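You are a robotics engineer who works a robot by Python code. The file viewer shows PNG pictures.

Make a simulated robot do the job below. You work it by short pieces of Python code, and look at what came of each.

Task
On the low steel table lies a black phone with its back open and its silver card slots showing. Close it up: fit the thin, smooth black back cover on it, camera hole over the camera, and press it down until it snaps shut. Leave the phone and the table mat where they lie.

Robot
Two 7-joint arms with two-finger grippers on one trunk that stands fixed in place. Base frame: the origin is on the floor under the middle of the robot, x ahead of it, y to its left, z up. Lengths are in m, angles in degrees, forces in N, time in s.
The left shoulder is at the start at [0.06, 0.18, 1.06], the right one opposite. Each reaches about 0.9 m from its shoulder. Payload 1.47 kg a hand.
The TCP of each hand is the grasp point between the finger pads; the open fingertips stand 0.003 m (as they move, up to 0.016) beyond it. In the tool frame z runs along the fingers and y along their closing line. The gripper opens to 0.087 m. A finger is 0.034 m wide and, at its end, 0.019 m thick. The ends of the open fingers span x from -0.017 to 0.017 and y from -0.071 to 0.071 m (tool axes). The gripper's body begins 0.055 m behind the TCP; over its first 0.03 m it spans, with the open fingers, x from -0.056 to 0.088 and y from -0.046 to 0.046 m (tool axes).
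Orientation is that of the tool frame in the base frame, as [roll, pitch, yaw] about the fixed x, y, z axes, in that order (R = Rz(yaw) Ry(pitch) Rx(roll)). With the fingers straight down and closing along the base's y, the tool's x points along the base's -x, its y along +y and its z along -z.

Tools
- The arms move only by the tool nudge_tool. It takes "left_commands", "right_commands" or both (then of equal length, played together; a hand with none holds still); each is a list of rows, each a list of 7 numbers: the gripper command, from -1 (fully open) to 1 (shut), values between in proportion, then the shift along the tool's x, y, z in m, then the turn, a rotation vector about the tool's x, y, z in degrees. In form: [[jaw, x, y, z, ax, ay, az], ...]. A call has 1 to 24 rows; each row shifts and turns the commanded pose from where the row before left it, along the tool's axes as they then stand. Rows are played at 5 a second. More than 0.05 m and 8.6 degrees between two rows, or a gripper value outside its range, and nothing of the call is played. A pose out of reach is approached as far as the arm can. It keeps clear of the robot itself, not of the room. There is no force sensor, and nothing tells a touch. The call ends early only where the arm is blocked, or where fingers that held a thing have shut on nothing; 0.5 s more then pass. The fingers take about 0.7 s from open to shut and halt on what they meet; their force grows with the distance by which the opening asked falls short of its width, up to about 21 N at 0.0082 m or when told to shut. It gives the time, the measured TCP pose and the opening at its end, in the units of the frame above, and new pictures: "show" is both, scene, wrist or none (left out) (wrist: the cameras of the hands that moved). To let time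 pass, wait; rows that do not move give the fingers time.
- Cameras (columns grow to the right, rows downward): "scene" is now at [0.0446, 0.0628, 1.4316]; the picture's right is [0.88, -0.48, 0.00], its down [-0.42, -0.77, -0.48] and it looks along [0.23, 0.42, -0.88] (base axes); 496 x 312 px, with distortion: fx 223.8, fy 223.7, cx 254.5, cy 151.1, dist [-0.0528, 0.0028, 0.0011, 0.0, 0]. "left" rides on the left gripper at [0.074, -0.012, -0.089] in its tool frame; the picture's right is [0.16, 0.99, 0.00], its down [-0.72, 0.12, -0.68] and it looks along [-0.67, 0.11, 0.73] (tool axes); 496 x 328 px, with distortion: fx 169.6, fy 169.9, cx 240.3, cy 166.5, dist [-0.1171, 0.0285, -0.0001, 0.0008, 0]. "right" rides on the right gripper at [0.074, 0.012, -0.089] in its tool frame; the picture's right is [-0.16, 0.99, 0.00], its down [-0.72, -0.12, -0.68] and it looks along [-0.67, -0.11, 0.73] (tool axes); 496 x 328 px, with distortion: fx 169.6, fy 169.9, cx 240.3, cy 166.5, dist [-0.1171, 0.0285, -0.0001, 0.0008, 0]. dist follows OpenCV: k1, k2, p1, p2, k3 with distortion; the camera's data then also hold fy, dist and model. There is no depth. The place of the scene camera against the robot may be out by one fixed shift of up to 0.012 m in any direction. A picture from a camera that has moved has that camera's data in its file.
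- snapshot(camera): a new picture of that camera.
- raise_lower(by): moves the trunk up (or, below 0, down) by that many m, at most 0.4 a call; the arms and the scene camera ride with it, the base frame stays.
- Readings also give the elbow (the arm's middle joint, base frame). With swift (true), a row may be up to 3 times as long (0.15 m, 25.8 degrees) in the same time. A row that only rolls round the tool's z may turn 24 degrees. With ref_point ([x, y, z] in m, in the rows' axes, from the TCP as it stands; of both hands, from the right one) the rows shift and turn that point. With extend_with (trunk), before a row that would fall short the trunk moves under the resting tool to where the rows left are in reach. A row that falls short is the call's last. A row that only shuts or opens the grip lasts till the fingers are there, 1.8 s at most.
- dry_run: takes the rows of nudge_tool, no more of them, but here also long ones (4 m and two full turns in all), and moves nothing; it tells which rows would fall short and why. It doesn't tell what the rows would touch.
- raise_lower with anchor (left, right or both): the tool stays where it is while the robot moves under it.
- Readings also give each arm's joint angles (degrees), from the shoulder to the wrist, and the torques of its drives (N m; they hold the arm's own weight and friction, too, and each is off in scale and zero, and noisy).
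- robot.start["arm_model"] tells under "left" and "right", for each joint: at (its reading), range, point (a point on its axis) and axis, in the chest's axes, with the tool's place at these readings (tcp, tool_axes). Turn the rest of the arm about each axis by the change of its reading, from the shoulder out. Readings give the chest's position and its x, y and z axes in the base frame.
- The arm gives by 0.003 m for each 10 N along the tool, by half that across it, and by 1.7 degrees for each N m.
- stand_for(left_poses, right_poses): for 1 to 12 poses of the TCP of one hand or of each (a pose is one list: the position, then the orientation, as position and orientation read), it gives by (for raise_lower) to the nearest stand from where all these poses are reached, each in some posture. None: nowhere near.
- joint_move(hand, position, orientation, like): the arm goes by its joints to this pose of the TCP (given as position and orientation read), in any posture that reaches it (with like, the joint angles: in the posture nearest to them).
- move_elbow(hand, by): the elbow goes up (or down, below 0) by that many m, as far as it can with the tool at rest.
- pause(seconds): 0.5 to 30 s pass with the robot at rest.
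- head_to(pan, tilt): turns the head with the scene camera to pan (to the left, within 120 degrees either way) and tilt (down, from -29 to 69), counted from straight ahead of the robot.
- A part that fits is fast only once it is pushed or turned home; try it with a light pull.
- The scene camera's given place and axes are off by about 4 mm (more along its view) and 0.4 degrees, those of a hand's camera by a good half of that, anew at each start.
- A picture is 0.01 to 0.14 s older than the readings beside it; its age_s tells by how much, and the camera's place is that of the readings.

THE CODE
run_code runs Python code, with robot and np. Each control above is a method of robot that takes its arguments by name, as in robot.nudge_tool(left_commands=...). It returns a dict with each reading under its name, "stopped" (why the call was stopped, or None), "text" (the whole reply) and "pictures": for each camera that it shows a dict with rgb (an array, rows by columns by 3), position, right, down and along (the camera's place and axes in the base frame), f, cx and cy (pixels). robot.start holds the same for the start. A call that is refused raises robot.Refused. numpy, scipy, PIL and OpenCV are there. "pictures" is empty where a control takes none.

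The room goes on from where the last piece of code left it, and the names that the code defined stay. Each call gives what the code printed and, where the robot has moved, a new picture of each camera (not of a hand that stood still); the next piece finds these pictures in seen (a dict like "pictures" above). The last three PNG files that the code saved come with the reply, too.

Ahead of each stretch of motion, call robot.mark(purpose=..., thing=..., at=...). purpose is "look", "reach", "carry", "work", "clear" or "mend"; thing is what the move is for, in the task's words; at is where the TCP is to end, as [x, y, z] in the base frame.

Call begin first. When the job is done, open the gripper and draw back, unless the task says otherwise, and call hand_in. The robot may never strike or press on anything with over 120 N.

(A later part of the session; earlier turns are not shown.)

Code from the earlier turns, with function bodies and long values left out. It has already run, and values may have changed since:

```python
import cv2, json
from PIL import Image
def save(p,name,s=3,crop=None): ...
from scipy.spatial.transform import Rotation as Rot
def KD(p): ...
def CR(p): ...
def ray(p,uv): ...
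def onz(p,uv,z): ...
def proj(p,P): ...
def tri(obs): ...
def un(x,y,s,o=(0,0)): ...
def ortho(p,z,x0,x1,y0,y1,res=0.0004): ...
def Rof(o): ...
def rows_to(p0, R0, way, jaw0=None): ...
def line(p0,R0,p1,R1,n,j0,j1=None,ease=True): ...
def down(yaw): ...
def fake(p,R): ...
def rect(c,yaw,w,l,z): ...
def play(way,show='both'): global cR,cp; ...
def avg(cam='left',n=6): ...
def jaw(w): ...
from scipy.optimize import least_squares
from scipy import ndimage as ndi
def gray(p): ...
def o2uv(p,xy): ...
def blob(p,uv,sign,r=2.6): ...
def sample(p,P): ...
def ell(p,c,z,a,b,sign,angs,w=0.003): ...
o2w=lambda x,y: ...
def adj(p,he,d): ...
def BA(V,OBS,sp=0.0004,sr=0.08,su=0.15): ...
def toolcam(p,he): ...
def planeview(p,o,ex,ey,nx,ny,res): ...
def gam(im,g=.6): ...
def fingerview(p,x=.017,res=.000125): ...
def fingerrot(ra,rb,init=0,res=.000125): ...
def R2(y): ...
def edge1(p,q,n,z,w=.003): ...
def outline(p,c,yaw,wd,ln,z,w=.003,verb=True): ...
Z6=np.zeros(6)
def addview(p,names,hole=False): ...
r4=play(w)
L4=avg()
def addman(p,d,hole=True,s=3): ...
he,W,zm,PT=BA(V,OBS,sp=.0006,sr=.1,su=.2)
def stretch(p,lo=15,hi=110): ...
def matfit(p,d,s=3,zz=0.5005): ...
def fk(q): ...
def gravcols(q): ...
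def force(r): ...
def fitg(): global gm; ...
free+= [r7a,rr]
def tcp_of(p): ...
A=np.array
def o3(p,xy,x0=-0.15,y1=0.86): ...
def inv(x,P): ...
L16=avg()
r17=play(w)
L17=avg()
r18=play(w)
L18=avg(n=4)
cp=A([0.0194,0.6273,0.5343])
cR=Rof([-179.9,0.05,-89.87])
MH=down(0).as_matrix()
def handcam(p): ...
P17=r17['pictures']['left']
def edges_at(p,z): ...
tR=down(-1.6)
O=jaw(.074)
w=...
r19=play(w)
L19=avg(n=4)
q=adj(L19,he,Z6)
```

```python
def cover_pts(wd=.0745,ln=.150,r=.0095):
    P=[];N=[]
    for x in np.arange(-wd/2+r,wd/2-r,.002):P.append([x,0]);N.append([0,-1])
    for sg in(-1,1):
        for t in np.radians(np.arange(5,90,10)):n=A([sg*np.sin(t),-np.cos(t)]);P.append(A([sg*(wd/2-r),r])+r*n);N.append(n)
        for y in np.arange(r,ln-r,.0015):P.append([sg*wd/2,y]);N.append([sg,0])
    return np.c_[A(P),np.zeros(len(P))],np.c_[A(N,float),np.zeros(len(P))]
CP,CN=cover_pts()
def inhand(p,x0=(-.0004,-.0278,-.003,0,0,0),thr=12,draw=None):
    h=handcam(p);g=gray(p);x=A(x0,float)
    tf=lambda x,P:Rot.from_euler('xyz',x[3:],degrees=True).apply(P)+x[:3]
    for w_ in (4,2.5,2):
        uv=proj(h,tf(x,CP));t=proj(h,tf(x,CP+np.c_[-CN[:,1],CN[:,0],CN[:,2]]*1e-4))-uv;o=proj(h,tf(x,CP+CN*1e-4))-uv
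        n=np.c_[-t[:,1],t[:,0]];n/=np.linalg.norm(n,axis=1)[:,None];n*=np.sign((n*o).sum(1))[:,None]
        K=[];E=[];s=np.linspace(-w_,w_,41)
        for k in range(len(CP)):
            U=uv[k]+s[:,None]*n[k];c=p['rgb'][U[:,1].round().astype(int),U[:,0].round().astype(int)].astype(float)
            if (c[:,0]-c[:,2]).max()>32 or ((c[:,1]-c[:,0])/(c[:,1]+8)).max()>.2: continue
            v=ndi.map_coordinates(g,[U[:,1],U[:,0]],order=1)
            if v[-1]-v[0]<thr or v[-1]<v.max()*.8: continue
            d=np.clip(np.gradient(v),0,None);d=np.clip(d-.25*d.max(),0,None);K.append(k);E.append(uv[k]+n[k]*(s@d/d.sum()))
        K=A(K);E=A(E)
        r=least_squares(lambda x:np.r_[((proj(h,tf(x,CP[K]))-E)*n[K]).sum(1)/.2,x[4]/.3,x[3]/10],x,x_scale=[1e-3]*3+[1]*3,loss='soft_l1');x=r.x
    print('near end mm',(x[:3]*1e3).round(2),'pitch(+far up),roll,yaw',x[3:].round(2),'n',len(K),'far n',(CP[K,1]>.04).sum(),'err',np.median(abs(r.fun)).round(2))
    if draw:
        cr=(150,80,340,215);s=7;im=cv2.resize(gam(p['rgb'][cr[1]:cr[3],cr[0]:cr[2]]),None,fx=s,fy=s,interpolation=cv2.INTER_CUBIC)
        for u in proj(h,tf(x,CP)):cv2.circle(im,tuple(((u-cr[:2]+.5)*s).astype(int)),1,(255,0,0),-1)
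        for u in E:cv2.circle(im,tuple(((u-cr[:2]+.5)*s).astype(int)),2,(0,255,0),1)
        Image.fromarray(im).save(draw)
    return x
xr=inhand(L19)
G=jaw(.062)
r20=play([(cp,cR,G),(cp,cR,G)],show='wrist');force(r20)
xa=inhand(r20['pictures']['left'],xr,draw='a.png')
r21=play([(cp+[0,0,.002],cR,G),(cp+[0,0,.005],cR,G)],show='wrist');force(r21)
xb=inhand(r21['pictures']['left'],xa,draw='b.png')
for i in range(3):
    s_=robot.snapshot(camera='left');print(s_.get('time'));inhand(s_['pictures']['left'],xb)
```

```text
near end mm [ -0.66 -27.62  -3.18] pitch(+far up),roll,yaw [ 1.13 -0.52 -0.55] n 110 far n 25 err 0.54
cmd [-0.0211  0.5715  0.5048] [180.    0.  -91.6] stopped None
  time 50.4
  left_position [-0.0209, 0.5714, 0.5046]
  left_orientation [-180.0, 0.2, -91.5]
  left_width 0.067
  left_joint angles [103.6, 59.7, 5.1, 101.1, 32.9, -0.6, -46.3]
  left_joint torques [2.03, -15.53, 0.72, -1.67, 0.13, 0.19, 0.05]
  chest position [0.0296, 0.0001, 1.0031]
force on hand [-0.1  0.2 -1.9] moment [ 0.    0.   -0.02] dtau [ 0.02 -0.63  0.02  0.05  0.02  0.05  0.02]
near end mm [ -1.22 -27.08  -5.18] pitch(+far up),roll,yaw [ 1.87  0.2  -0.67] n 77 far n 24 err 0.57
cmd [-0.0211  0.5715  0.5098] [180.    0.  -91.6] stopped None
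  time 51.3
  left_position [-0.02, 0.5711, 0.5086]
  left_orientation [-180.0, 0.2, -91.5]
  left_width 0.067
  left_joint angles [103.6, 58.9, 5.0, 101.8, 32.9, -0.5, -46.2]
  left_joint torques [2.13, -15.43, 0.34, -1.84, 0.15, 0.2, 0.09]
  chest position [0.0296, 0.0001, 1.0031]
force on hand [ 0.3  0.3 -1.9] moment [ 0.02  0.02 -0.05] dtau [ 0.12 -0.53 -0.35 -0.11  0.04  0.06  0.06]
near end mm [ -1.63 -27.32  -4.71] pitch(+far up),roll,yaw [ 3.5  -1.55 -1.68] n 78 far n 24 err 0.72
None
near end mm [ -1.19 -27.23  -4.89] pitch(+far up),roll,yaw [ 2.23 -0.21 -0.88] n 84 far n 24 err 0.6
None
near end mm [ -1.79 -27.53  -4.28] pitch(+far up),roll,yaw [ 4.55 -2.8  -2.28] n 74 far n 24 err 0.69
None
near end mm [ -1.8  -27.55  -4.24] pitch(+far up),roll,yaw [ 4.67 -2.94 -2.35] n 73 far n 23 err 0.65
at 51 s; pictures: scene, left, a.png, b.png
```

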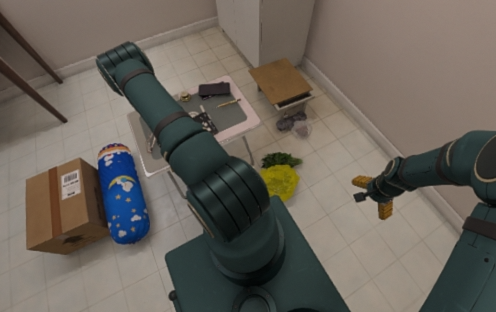

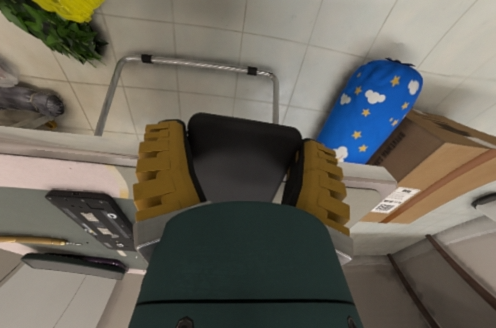

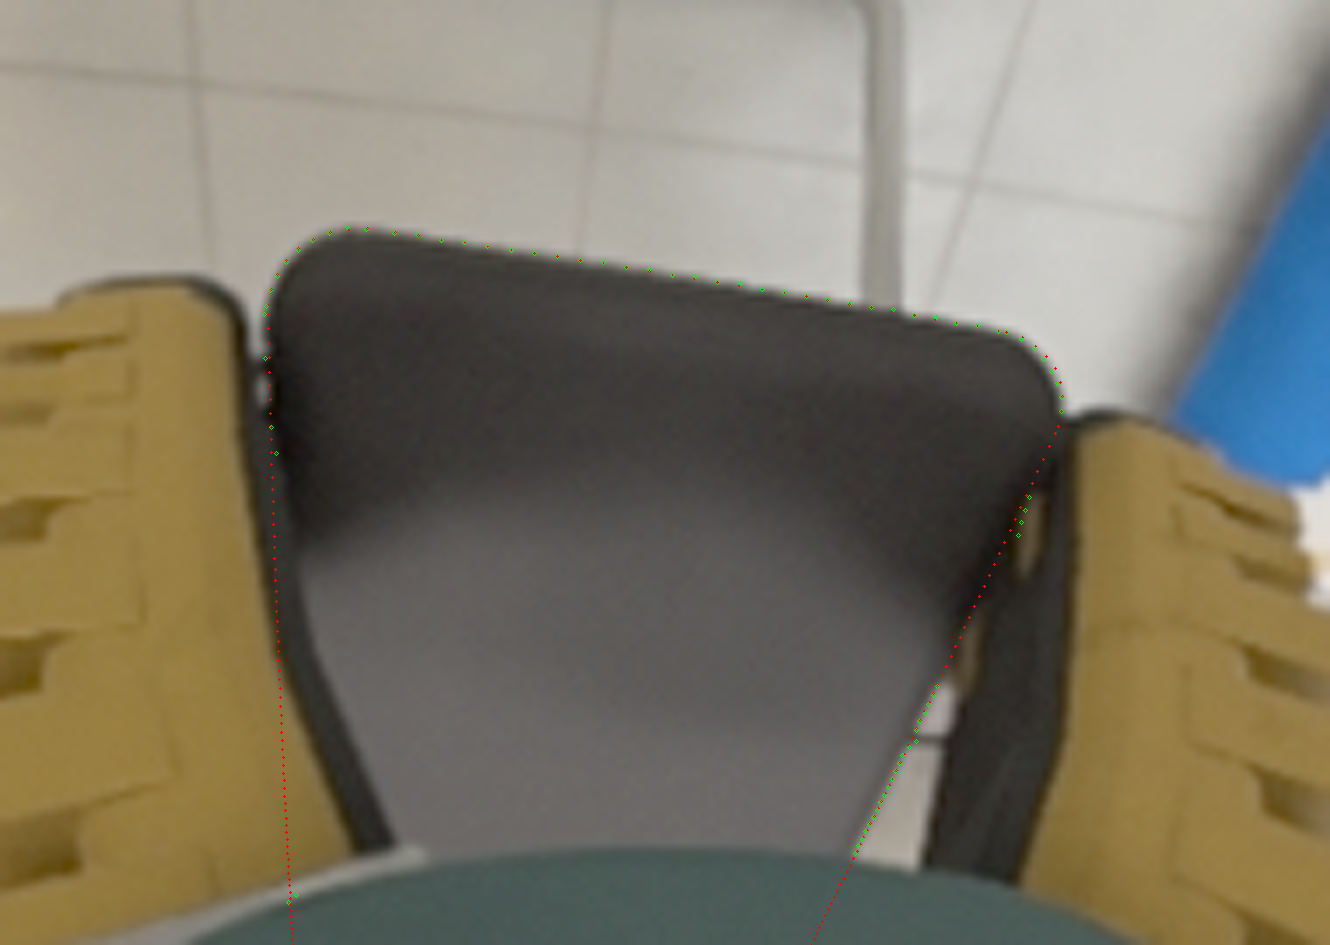

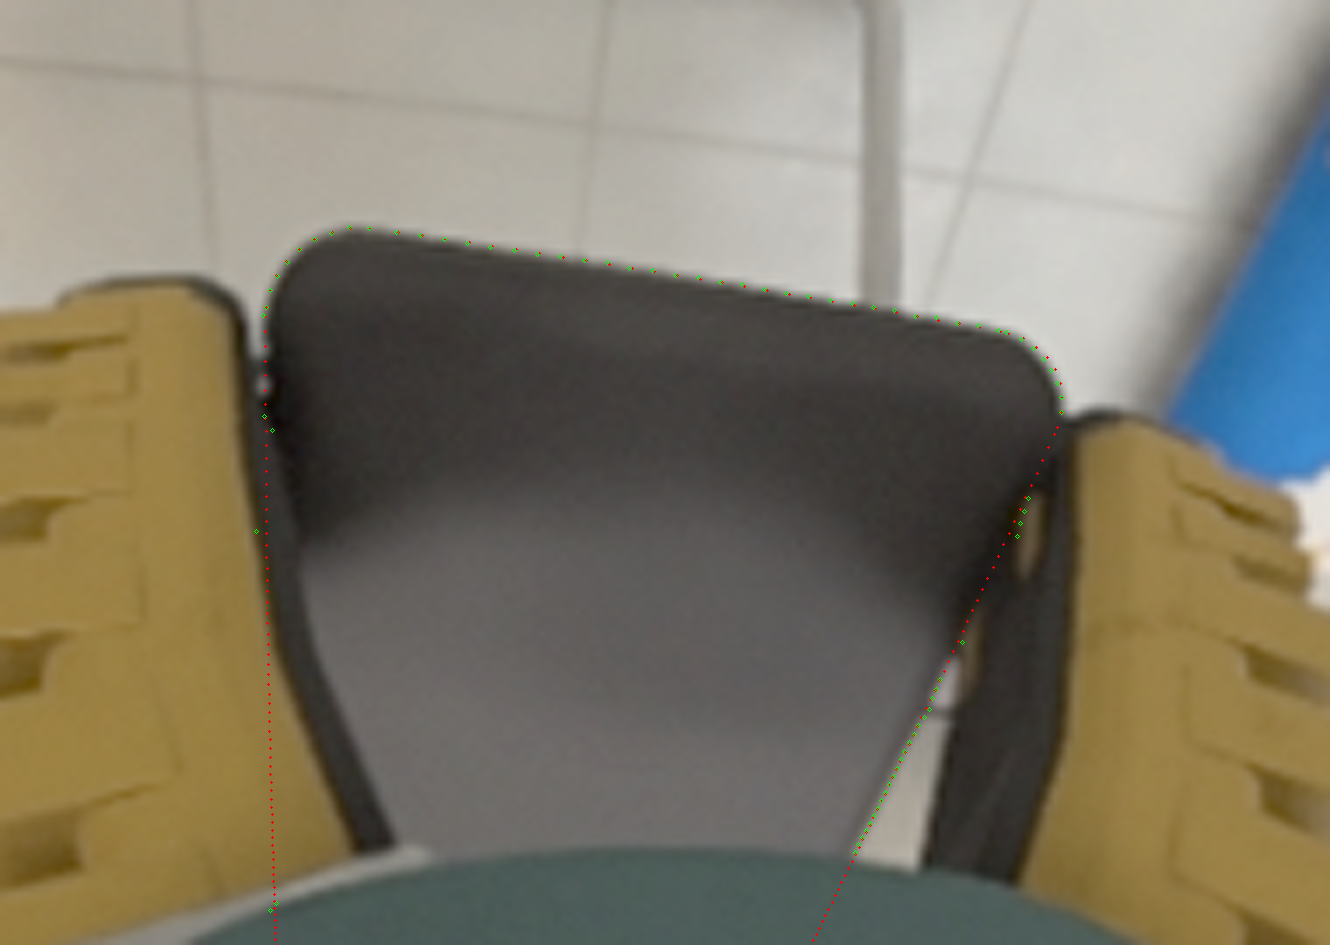

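```python
L21=avg(n=6)
def pe(p,u,v,n,w=4):
    g=gray(p);s=np.linspace(-w,w,81);val=ndi.map_coordinates(g,[v+s*n[1],u+s*n[0]],order=3);d=np.clip(np.gradient(val),0,None);d=np.clip(d-.3*d.max(),0,None);return s@d/d.sum()
def track(p):
    near=[np.mean([pe(p,u,112+(u-203)*.158,(0,-1)) for u in range(a_,a_+20)]) for a_ in (208,268)]
    l=np.mean([pe(p,188,v,(-1,0),2.5) for v in (121,122,123)]);r=np.mean([pe(p,301,v,(1,0),2.5) for v in (134,135,136)])
    f=np.mean([pe(p,271.5+(201-v)*.48,v,(1,0),3) for v in range(190,199)])
    print('near',np.round(near,2),'left %.2f right %.2f far right %.2f'%(l,r,f))
for p in (L19,r20['pictures']['left'],r21['pictures']['left'],L21):track(p)
h=handcam(L21)
for z in (-.003,-.004,-.005): print(z,end=' ');outline(h,[-.0005,0.047],0,.074,.150,z)
Image.fromarray(fingerview(L21)[0]).save('b.png')
```

```text
pos spread [0. 0. 0.] [-0.0116  0.497   0.5984]
near [-1.17 -0.63] left 1.07 right -0.80 far right 0.49
near [-0.17 -0.2 ] left 0.10 right -0.14 far right 0.51
near [-0.14 -0.17] left 0.13 right -0.15 far right 0.49
near [-0.14 -0.18] left 0.11 right -0.15 far right 0.49
-0.003 L -37.12 (-0.24°,n24,e0.06)  N -75.26 (-0.61°,n25,e0.04) | 
-0.004 L -37.68 (-0.09°,n23,e0.04)  N -74.76 (-0.60°,n25,e0.04) | 
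-0.005 L -38.20 (-0.28°,n25,e0.06)  N -74.26 (-0.59°,n25,e0.05) |
at 51 s; pictures: b.png
```

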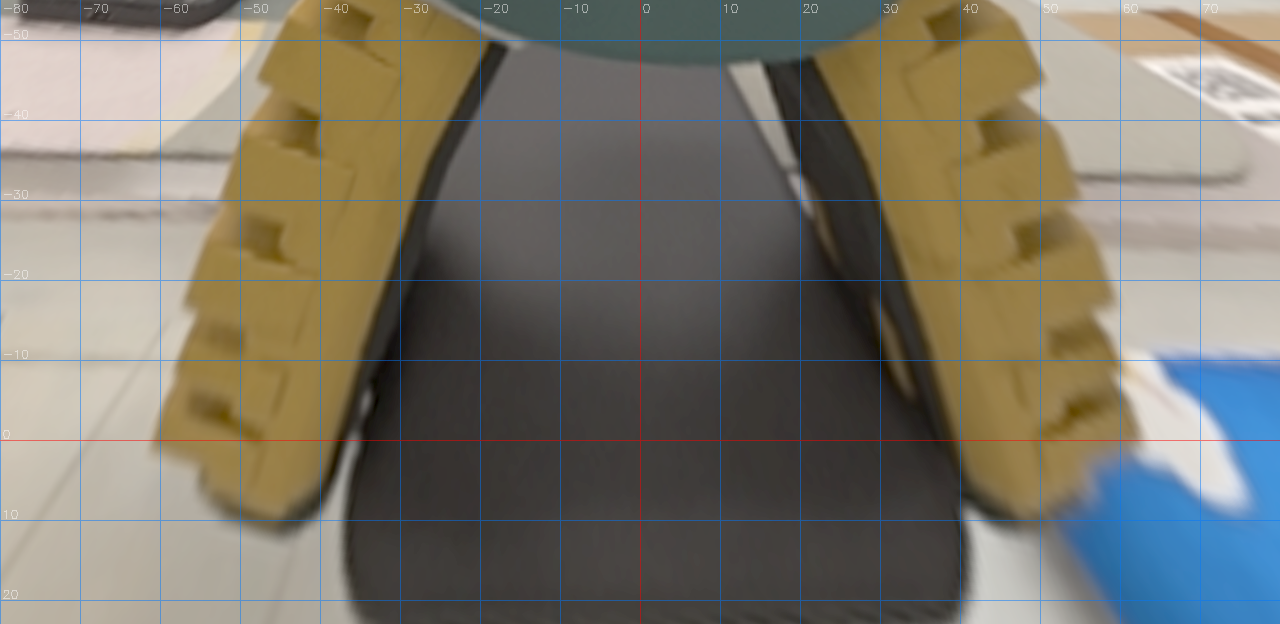

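```python
from scipy.interpolate import CubicSpline
def curve(pts,yaw0,yaw1,n,j):
    pts=A(pts,float);d=np.r_[0,np.cumsum(np.linalg.norm(np.diff(pts,axis=0),axis=1))];cs=CubicSpline(d/d[-1],pts,bc_type='natural');out=[]
    for i in range(1,n+1):
        t=i/n;s=.15*t+.85*(3*t*t-2*t**3);out.append((cs(s),down(yaw0+(yaw1-yaw0)*s),j))
    return out
robot.mark(purpose='carry',thing='back cover',at=[0.1388,0.6704,0.513])
r22=play(curve([cp,cp+[0.0005,.002,.010],[-0.012,0.592,0.528],[0.010,0.628,0.531],[0.045,0.658,0.532]],-1.6,1.0,13,G));force(r22)
L22=avg(n=3);track(L22);q=adj(L22,he,Z6);print(tcp_of(L22))
save(L22,'l.png',3)
```

```text
cmd [0.045 0.658 0.532] [180.   0. -89.] stopped None
  time 54.3
  left_position [0.0458, 0.6598, 0.5326]
  left_orientation [-179.9, -0.1, -88.9]
  left_width 0.067
  left_joint angles [83.4, 58.6, -12.1, 88.5, 36.5, 16.5, -30.5]
  left_joint torques [0.86, -16.31, -0.6, -3.34, 0.1, 0.08, 0.06]
  chest position [0.0297, 0.0001, 1.0031]
force on hand [-0.1 -0.4  0.6] moment [ 0.   -0.01 -0.02] dtau [-0.05  0.08  0.09 -0.13 -0.01 -0.07  0.03]
pos spread [0. 0. 0.] [0.0572 0.5858 0.6217]
near [0.03 0.03] left 0.42 right -0.03 far right 0.50
(array([0.0441, 0.6593, 0.5324]), array([-179.94,   -0.19,  -88.88]))
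at 54 s; pictures: scene, left, l.png
```

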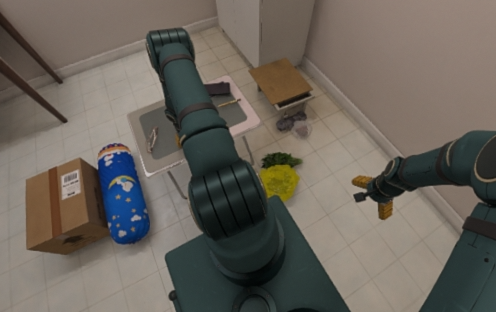

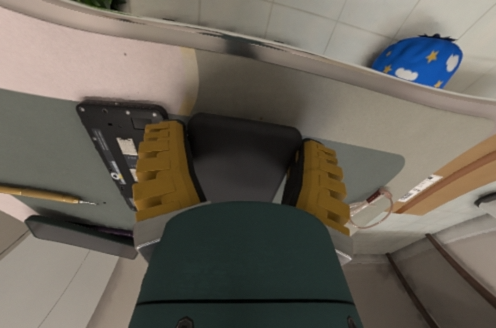

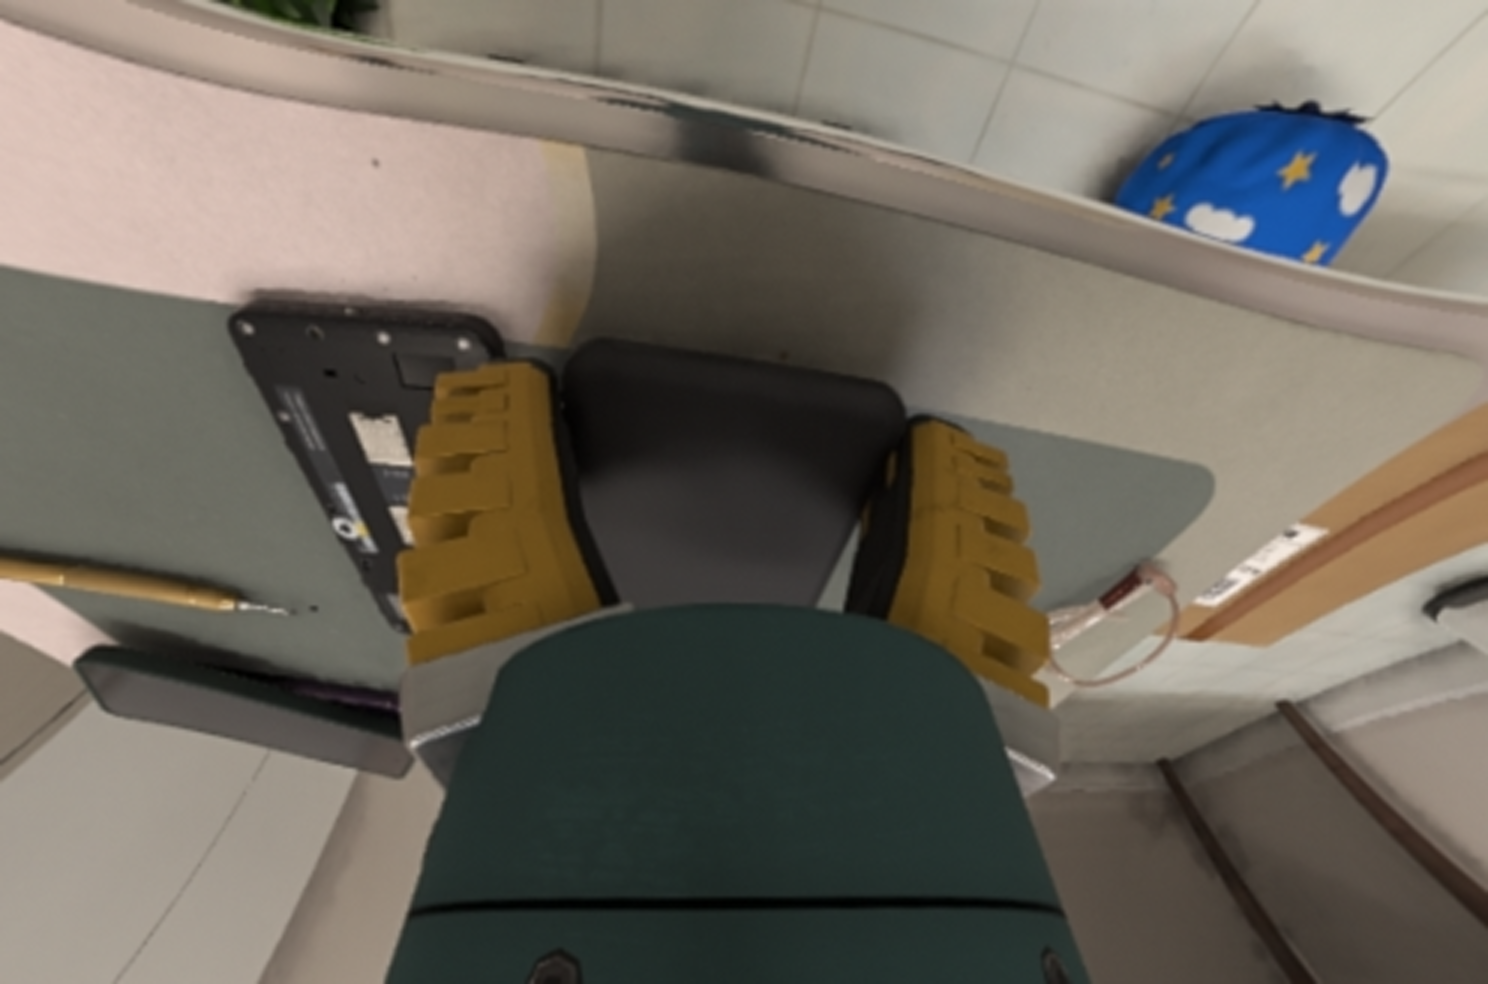

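```python
x22,T22=matfit(L22,{'p_bl':(463,344),'p_bm':(384,338),'p_br':(246,328),'p_s3':(284,416),'m_pen':(313,608),'t_dot':(784,355)})
pc=T22([0.1357,0.7202,.5])[0];print(pc)
outline(q,pc[:2],3.15,.073,.1475,.503)
yawH=3.15+.45
tp=pc[:2]-R2(yawH)@A([-0.0003,0.0471]);print(tp)
assert np.linalg.norm(tp-[.1388,.6704])<.003
r23=play(curve([cp,[0.09,0.666,0.532],[tp[0]-.006,tp[1]-.0015,0.529],[tp[0],tp[1]-.001,0.526]],1.0,yawH-.1,9,G));force(r23)
L23=avg(n=6);track(L23);q=adj(L23,he,Z6);print(tcp_of(L23))
save(gam(L23['rgb'],.7),'l.png',6,(120,70,370,220))
```

```text
mat centre shift mm [-0.8 -0.7] turn 0.41 dz -0.4 res [-0.1  0.1 -0.4  0.8 -0.2 -0.7  0.8 -1.7  1.4 -0.   0.1  0.2]
[0.1355077  0.71970842 0.4995634 ]
R 39.12 (3.27°,n61,e0.06)  N -76.42 (2.85°,n24,e0.15) | 
[0.13876454 0.67272019]
cmd [0.1388 0.6717 0.526 ] [180.    0.  -86.5] stopped None
  time 56.4
  left_position [0.139, 0.6722, 0.5259]
  left_orientation [179.8, -0.1, -86.6]
  left_width 0.067
  left_joint angles [69.5, 62.0, -19.5, 83.1, 37.6, 20.3, -16.2]
  left_joint torques [-0.37, -17.06, -0.97, -3.19, 0.18, 0.07, 0.01]
  chest position [0.0296, 0.0002, 1.003]
force on hand [-0.1 -0.1  0.3] moment [-0.03  0.01  0.01] dtau [-0.17 -0.44  0.07  0.32  0.07 -0.07 -0.02]
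pos spread [0. 0. 0.] [0.1554 0.599  0.616 ]
near [1.49 1.41] left 1.14 right 0.14 far right 0.53
(array([0.139 , 0.6718, 0.5268]), array([179.83,  -0.2 , -86.62]))
at 56 s; pictures: scene, left, l.png
```

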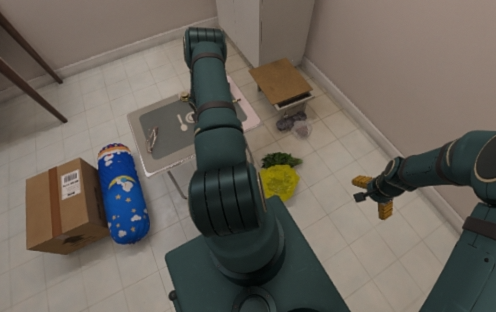

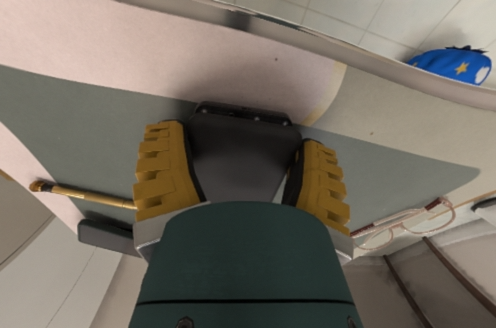

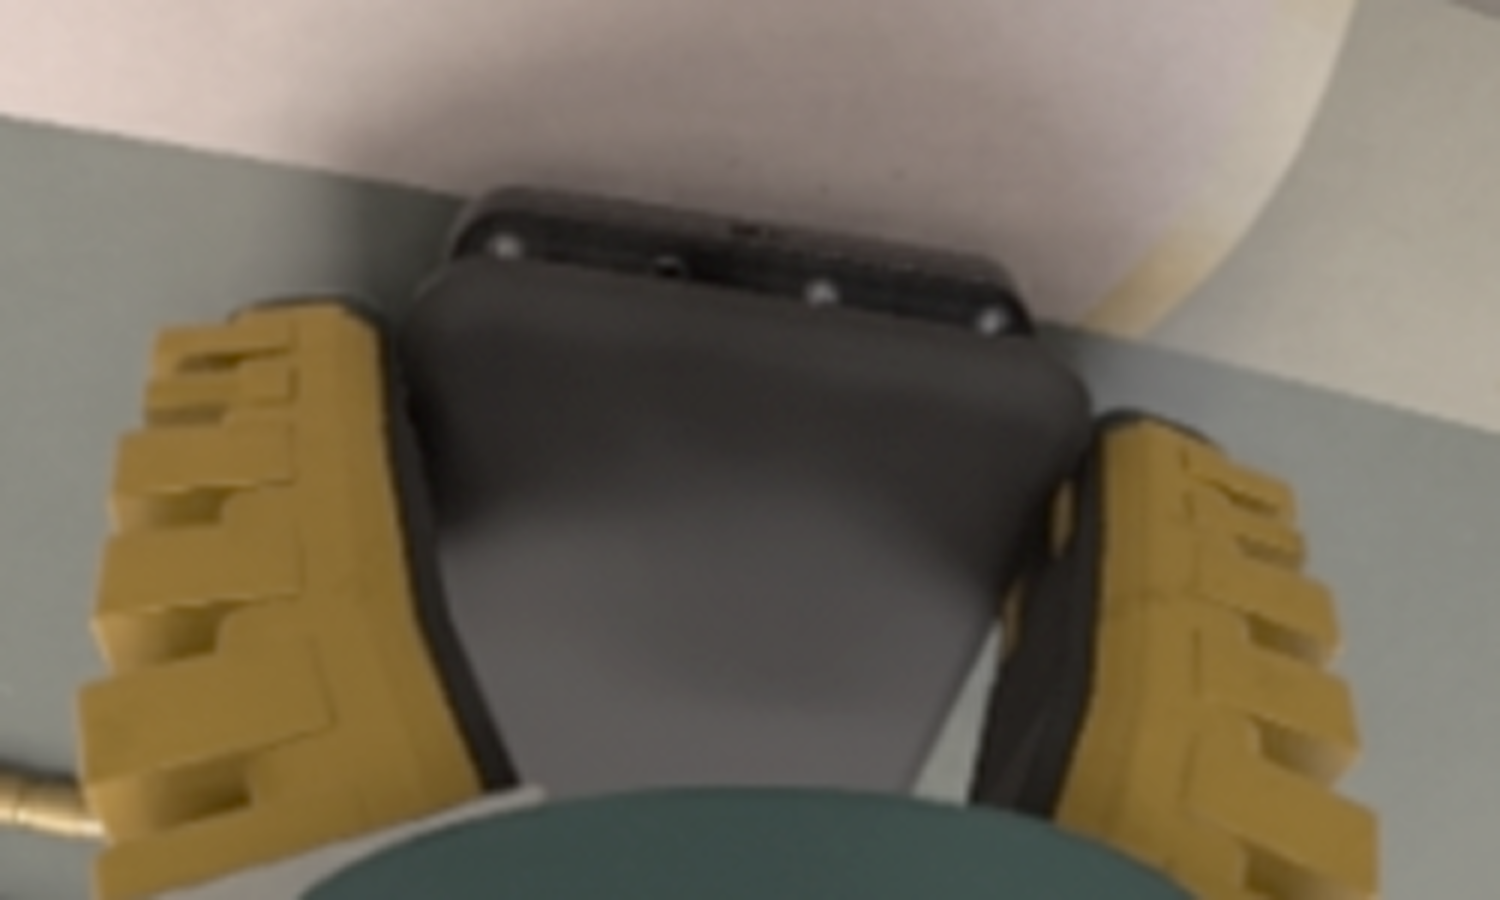

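```python
h=handcam(L23)
U=A([blob(L23,un(*xy,6,(120,70)),1,3.2) for xy in [(989,320),(821,293),(505,245)]]);print(U)
for z in (-.017,-.018,-.019,-.020):
    P=onz(h,U,z);d=P[2]-P[0];print(z,'mid',((P[0]+P[2])/2*1e3).round(2),'sep',(np.linalg.norm(d)*1e3).round(2),'yaw',np.degrees(np.arctan2(d[1],d[0])).round(2))
for z in (-.022,-.025): print(z,end=' ');outline(h,[0,0.047],0,.073,.1475,z)
# mat border direction in hand frame and in the first views
def border(p,z,y0,sl,xs):
    Y=[(x,y0+sl*x-e) for x in xs for e in [edge1(p,A([x,y0+sl*x]),A([0,-1.]),z,.005)] if e is not None];Y=A(Y)
    s=least_squares(lambda q:(q[0]+q[1]*Y[:,0]-Y[:,1])*1e3,[y0,sl],loss='soft_l1',f_scale=.1);print('border',s.x[0].round(4),np.degrees(s.x[1]).round(2),len(Y))
border(h,-.026,-.02,-.06,np.r_[np.arange(-.16,-.06,.003),np.arange(.06,.13,.003)])
for p in W[:2]:
    border(p,.5005,.654,0,np.arange(-.02,.08,.003));outline(p,[0.1357,0.7202],3.3,.073,.1475,.503)
for z in (-.003,-.004): print('cover',z,end=' ');outline(handcam(L22),[-.0005,0.047],0,.074,.150,z)
Image.fromarray(np.vstack([gam(ortho(h,z,-.06,.06,-.045,0.005,.0001)) for z in (-.0035,-.0185)])).save('o.png')
```

```text
[[284.57652546 123.18460734]
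 [256.42630853 118.29024874]
 [203.89146331 110.65699142]]
-0.017 mid [  0.12 -22.6  -17.  ] sep 55.99 yaw -0.4
-0.018 mid [ 1.000e-02 -2.211e+01 -1.800e+01] sep 56.52 yaw -0.4
-0.019 mid [ -0.1  -21.62 -19.  ] sep 57.04 yaw -0.4
-0.02 mid [ -0.21 -21.13 -20.  ] sep 57.57 yaw -0.4
-0.022 L -35.58 (0.17°,n42,e1.52)  R 38.24 (0.99°,n29,e0.57)  N -75.04 (-0.05°,n24,e0.04) | mid 1.33 size 73.82 
-0.025 L -36.33 (-0.07°,n42,e1.40)  R 37.79 (-0.70°,n29,e1.78)  N -73.76 (-0.12°,n24,e0.07) | mid 0.73 size 74.12 
border -0.0219 -3.58 58
border 0.653 -0.4 34
L -36.50 (3.45°,n61,e0.17)  R 36.89 (3.99°,n61,e0.43)  N -73.19 (3.46°,n24,e0.11)  F 74.80 (3.60°,n24,e0.11) | mid 0.19 size 73.39 mid 0.81 size 147.99 
border 0.653 -0.28 34
L -36.48 (3.24°,n61,e0.13)  R 37.17 (3.49°,n61,e0.14)  N -72.71 (3.62°,n12,e0.05)  F 74.57 (4.17°,n20,e0.12) | mid 0.34 size 73.65 mid 0.93 size 147.28 
cover -0.003 L -37.18 (0.00°,n26,e0.04)  N -75.37 (-0.54°,n25,e0.06) | 
cover -0.004 L -37.66 (-0.30°,n24,e0.05)  N -74.87 (-0.53°,n25,e0.06) |
at 56 s; pictures: o.png
```

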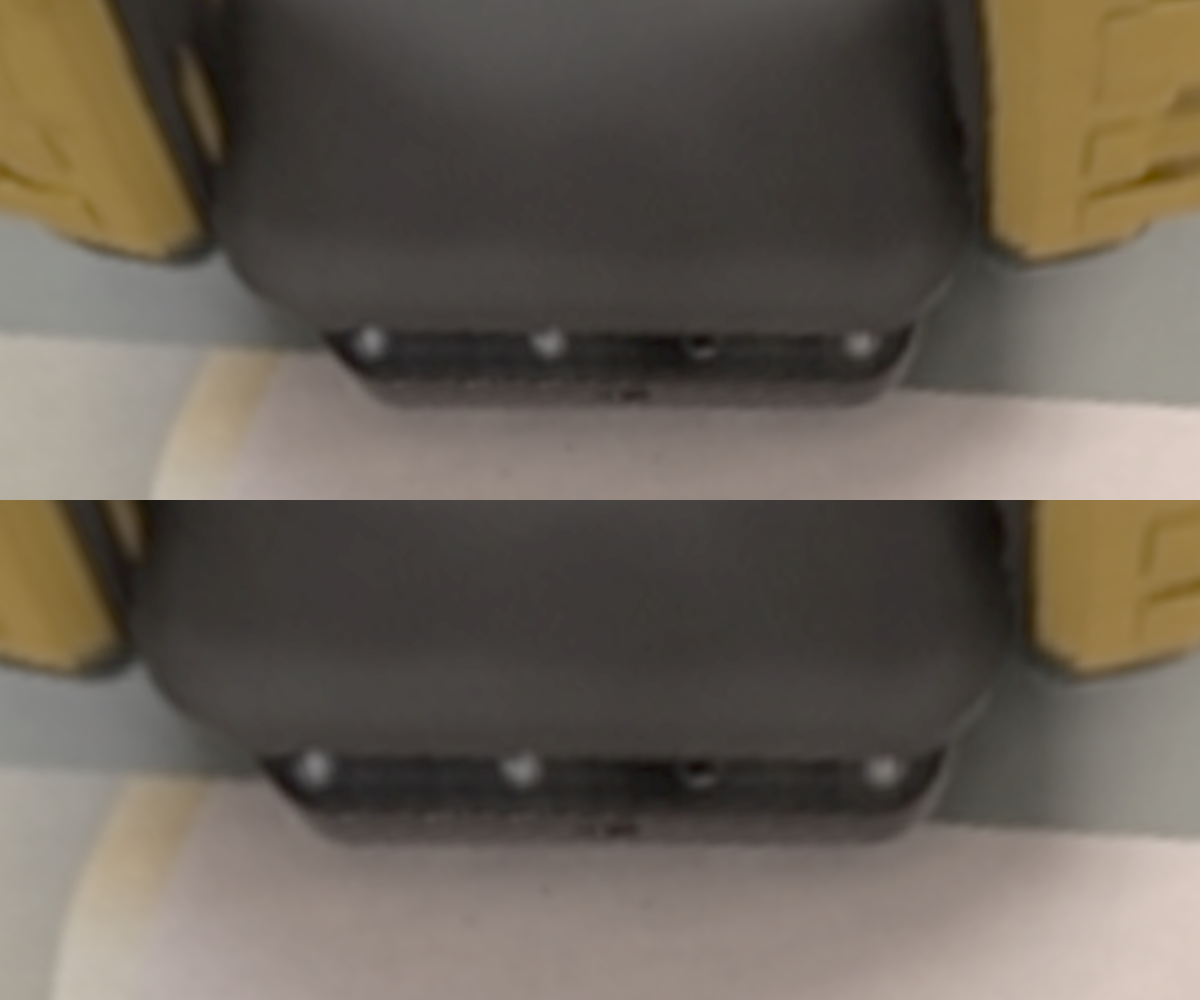

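```python
tR=down(3.85);tp=cp+A([0.0009,0.0001,0]);tp[2]=0.5125
robot.mark(purpose='carry',thing='back cover',at=[float(v) for v in tp])
w=[(A([*tp[:2],z]),tR,G) for z in (.5235,.5195,.516,.5138,.5125)]
r24=play(w);force(r24)
L24=avg(n=6);track(L24);q=adj(L24,he,Z6);print(tcp_of(L24))
save(gam(L24['rgb'],.6),'l.png',6,(120,70,370,220))
h=handcam(L24);border(h,-.0125,-.022,-.066,np.r_[np.arange(-.16,-.07,.003),np.arange(.07,.13,.003)])
Image.fromarray(np.vstack([gam(ortho(h,z,-.06,.06,-.045,0.005,.0001)) for z in (-.004,-.011)])).save('o.png')
```

```text
cmd [0.1397 0.6718 0.5125] [180.     0.   -86.15] stopped None
  time 57.6
  left_position [0.1389, 0.6707, 0.5135]
  left_orientation [180.0, -0.2, -86.0]
  left_width 0.067
  left_joint angles [69.7, 64.0, -19.3, 81.1, 37.9, 20.2, -15.5]
  left_joint torques [-0.61, -16.96, -0.82, -3.48, 0.17, 0.08, 0.0]
  chest position [0.0296, 0.0001, 1.003]
force on hand [-0.5 -0.3  0.4] moment [-0.02  0.    0.02] dtau [-0.39 -0.3   0.2   0.02  0.06 -0.06 -0.03]
pos spread [0. 0. 0.] [0.1553 0.5989 0.603 ]
near [2.88 3.54] left 2.24 right 2.17 far right 0.57
(array([0.1381, 0.6715, 0.5138]), array([179.77,  -0.22, -86.02]))
border -0.0228 -4.08 50
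at 58 s; pictures: scene, left, l.png, o.png
```

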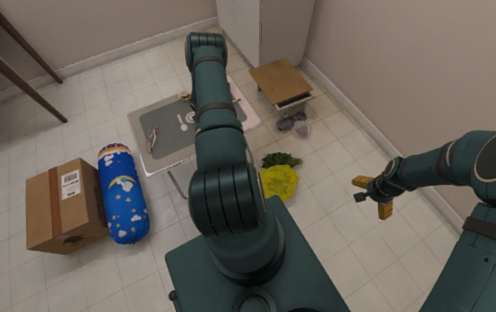

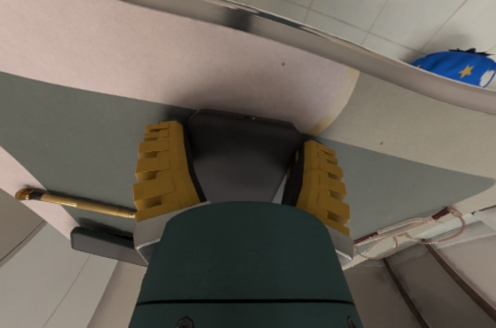

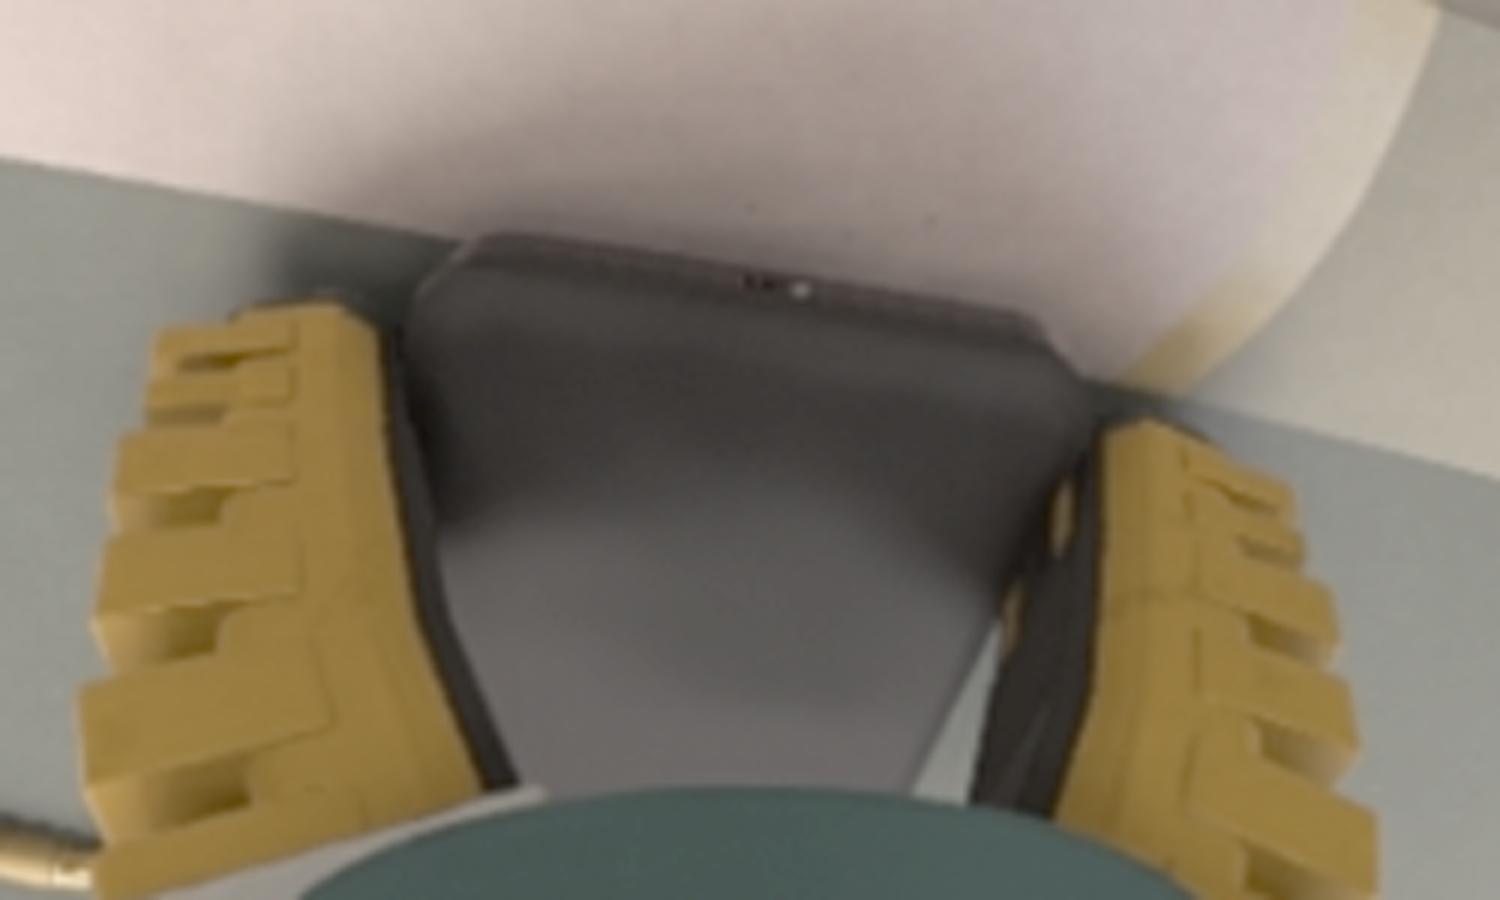

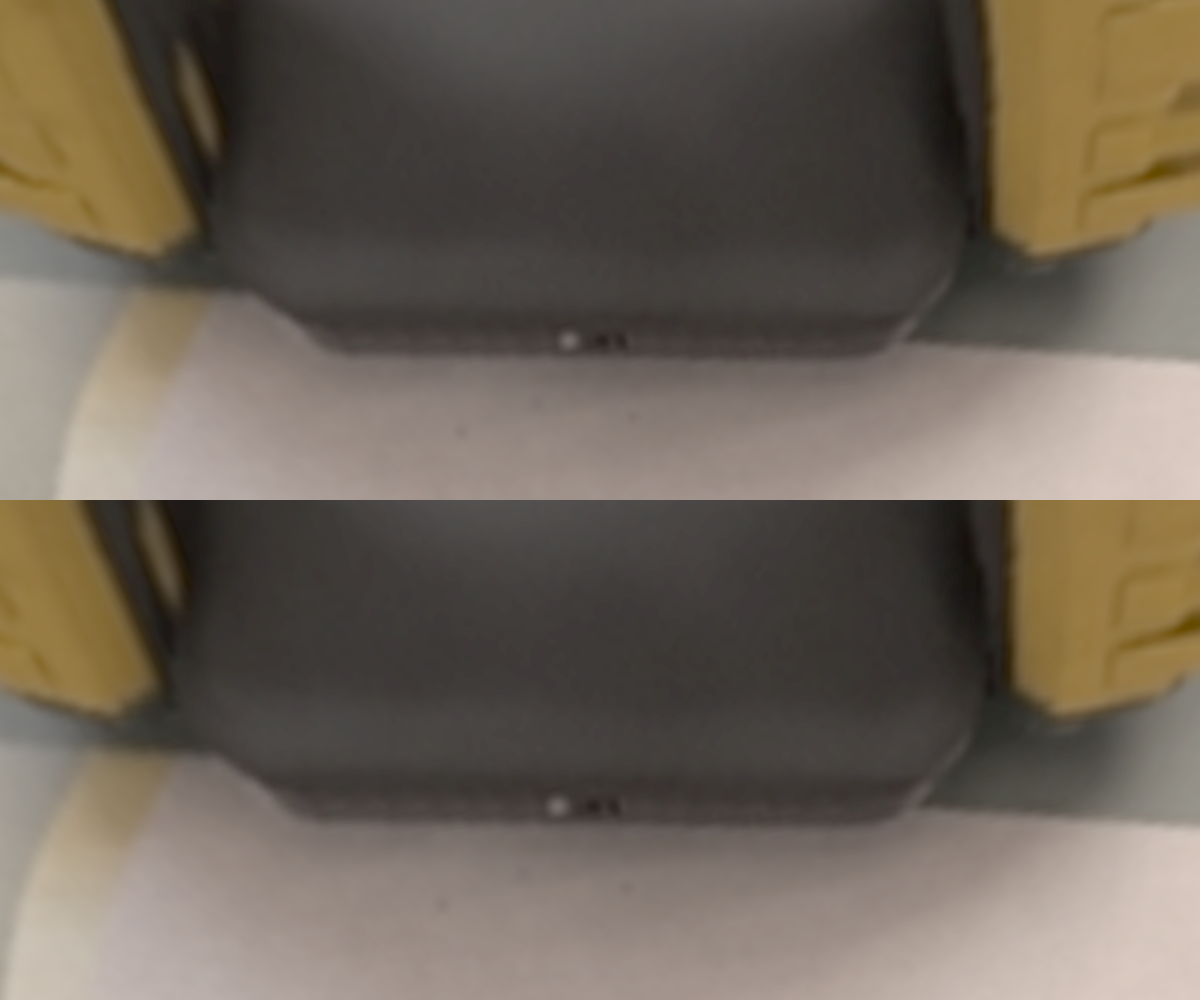

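```python
def relpose(pa,za,pb,zb0,regs,init=(0,0,0)):
    ha,hb=handcam(pa),handcam(pb)
    hp=lambda p:ndi.gaussian_filter(np.log(gray(p)+10),.7)-ndi.gaussian_filter(np.log(gray(p)+10),3)
    ga,gb=hp(pa),hp(pb)
    U=np.concatenate([np.mgrid[u0:u1,v0:v1].reshape(2,-1).T for u0,v0,u1,v1 in regs]).astype(float)
    va=ga[U[:,1].astype(int),U[:,0].astype(int)];P=onz(ha,U,za)
    def f(x):
        Q=Rot.from_euler('xyz',[x[4],x[5],x[2]],degrees=True).apply(P-[0,0,za])+[x[0],x[1],x[3]];uv=proj(hb,Q)
        return np.r_[(ndi.map_coordinates(gb,[uv[:,1],uv[:,0]],order=1,mode='nearest')-va)*100,x[4]/.02,x[5]/.02]
    best=min((least_squares(f,[init[0]+dx,init[1],init[2],zb0,0,0],x_scale=[1e-3,1e-3,.3,1e-3,.3,.3],diff_step=None,loss='soft_l1') for dx in(-.001,0,.001)),key=lambda r:r.cost)
    print('shift mm',(best.x[:2]*1e3).round(2),'yaw',best.x[2].round(2),'z',(best.x[3]*1e3).round(2),best.x[4:].round(2),best.cost);return best.x
x=relpose(L23,-.0265,L24,-.0135,[(268,52,286,68),(312,108,335,130),(325,70,352,110),(364,126,380,142),(370,140,420,160),(50,72,130,108)],(0,0,-.5))
print('phone near-end centre',((R2(x[2])@A([.0002,-.028])+x[:2])*1e3).round(2),'yaw',-0.05+x[2],' cover: -0.9,-28.0,-0.4')
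```

```text
shift mm [-1.41 -0.23] yaw -0.5 z -13.93 [-0.05  0.01] 737.0589934626186
phone near-end centre [ -1.45 -28.23] yaw -0.5454413132240179  cover: -0.9,-28.0,-0.4
at 58 s; pictures: none, as the robot has not moved
```

```python
free+=[r22,r23];fitg()
tp=cp+A([-0.0004,-0.0001,-0.0014])
robot.mark(purpose='carry',thing='back cover',at=[float(v) for v in tp])
O=jaw(.076)
r25a=play([(tp,cR,G),(tp,cR,jaw(.069)),(tp,cR,O)],show='wrist');force(r25a)
robot.mark(purpose='reach',thing='back cover',at=[0.136,0.7195,0.527])
tR=down(3.4)
w=[(tp+[0,0,.005],cR,O),(tp+[-.0002,.003,.014],cR,O),(tp+[-.0008,.013,.024],down(3.7),O),(tp+[-.0016,.027,.030],down(3.5),O),(tp+[-.0023,.038,.032],tR,O),(tp+[-.0026,.043,.032],tR,O)]
r25=play(w);force(r25)
L25=avg(n=8);q=adj(L25,he,Z6);print(tcp_of(L25))
outline(q,pc[:2],3.4,.074,.150,.508)
save(gam(r25a['pictures']['left']['rgb'],.6),'a.png',6,(120,70,370,220))
save(gam(L25['rgb'],.6),'l.png',5,(120,10,370,220))
```

```text
[ 1.93  1.71  0.29  0.98 -0.25  0.66 -1.02  0.11  0.13  0.03]
cmd [0.1393 0.6717 0.5111] [180.     0.   -86.15] stopped None
  time 58.7
  left_position [0.1381, 0.6718, 0.5118]
  left_orientation [180.0, -0.2, -86.0]
  left_width 0.077
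  left_joint angles [69.9, 64.2, -19.2, 80.9, 37.9, 20.2, -15.6]
  left_joint torques [-1.15, -16.92, -1.05, -3.46, 0.09, 0.17, 0.06]
  chest position [0.0296, 0.0001, 1.003]
force on hand [-0.2  0.3 -1. ] moment [-0.01 -0.03 -0.02] dtau [-0.91 -0.22 -0.05  0.03 -0.02  0.04  0.03]
cmd [0.1367 0.7147 0.5431] [180.    0.  -86.6] stopped None
  time 60.2
  left_position [0.1372, 0.7164, 0.5443]
  left_orientation [179.9, -0.1, -86.6]
  left_width 0.077
  left_joint angles [68.5, 63.5, -24.6, 74.3, 37.4, 29.0, -13.4]
  left_joint torques [-0.94, -17.06, -1.35, -4.03, 0.07, 0.2, 0.04]
  chest position [0.0296, 0.0001, 1.003]
force on hand [-0.3  0.4  0.3] moment [-0.   -0.03  0.  ] dtau [-0.68  0.35  0.22  0.16 -0.04  0.07  0.01]
pos spread [0. 0. 0.] [0.1526 0.6427 0.6323]
(array([0.1363, 0.7156, 0.5431]), array([ 1.7992e+02, -1.6000e-01, -8.6590e+01]))
L -37.21 (3.06°,n63,e0.07)  R 37.48 (3.37°,n63,e0.11)  N -73.72 (3.34°,n25,e0.04)  F 76.95 (3.96°,n25,e0.07) | mid 0.13 size 74.69 mid 1.62 size 150.66
at 60 s; pictures: scene, left, a.png, l.png
```

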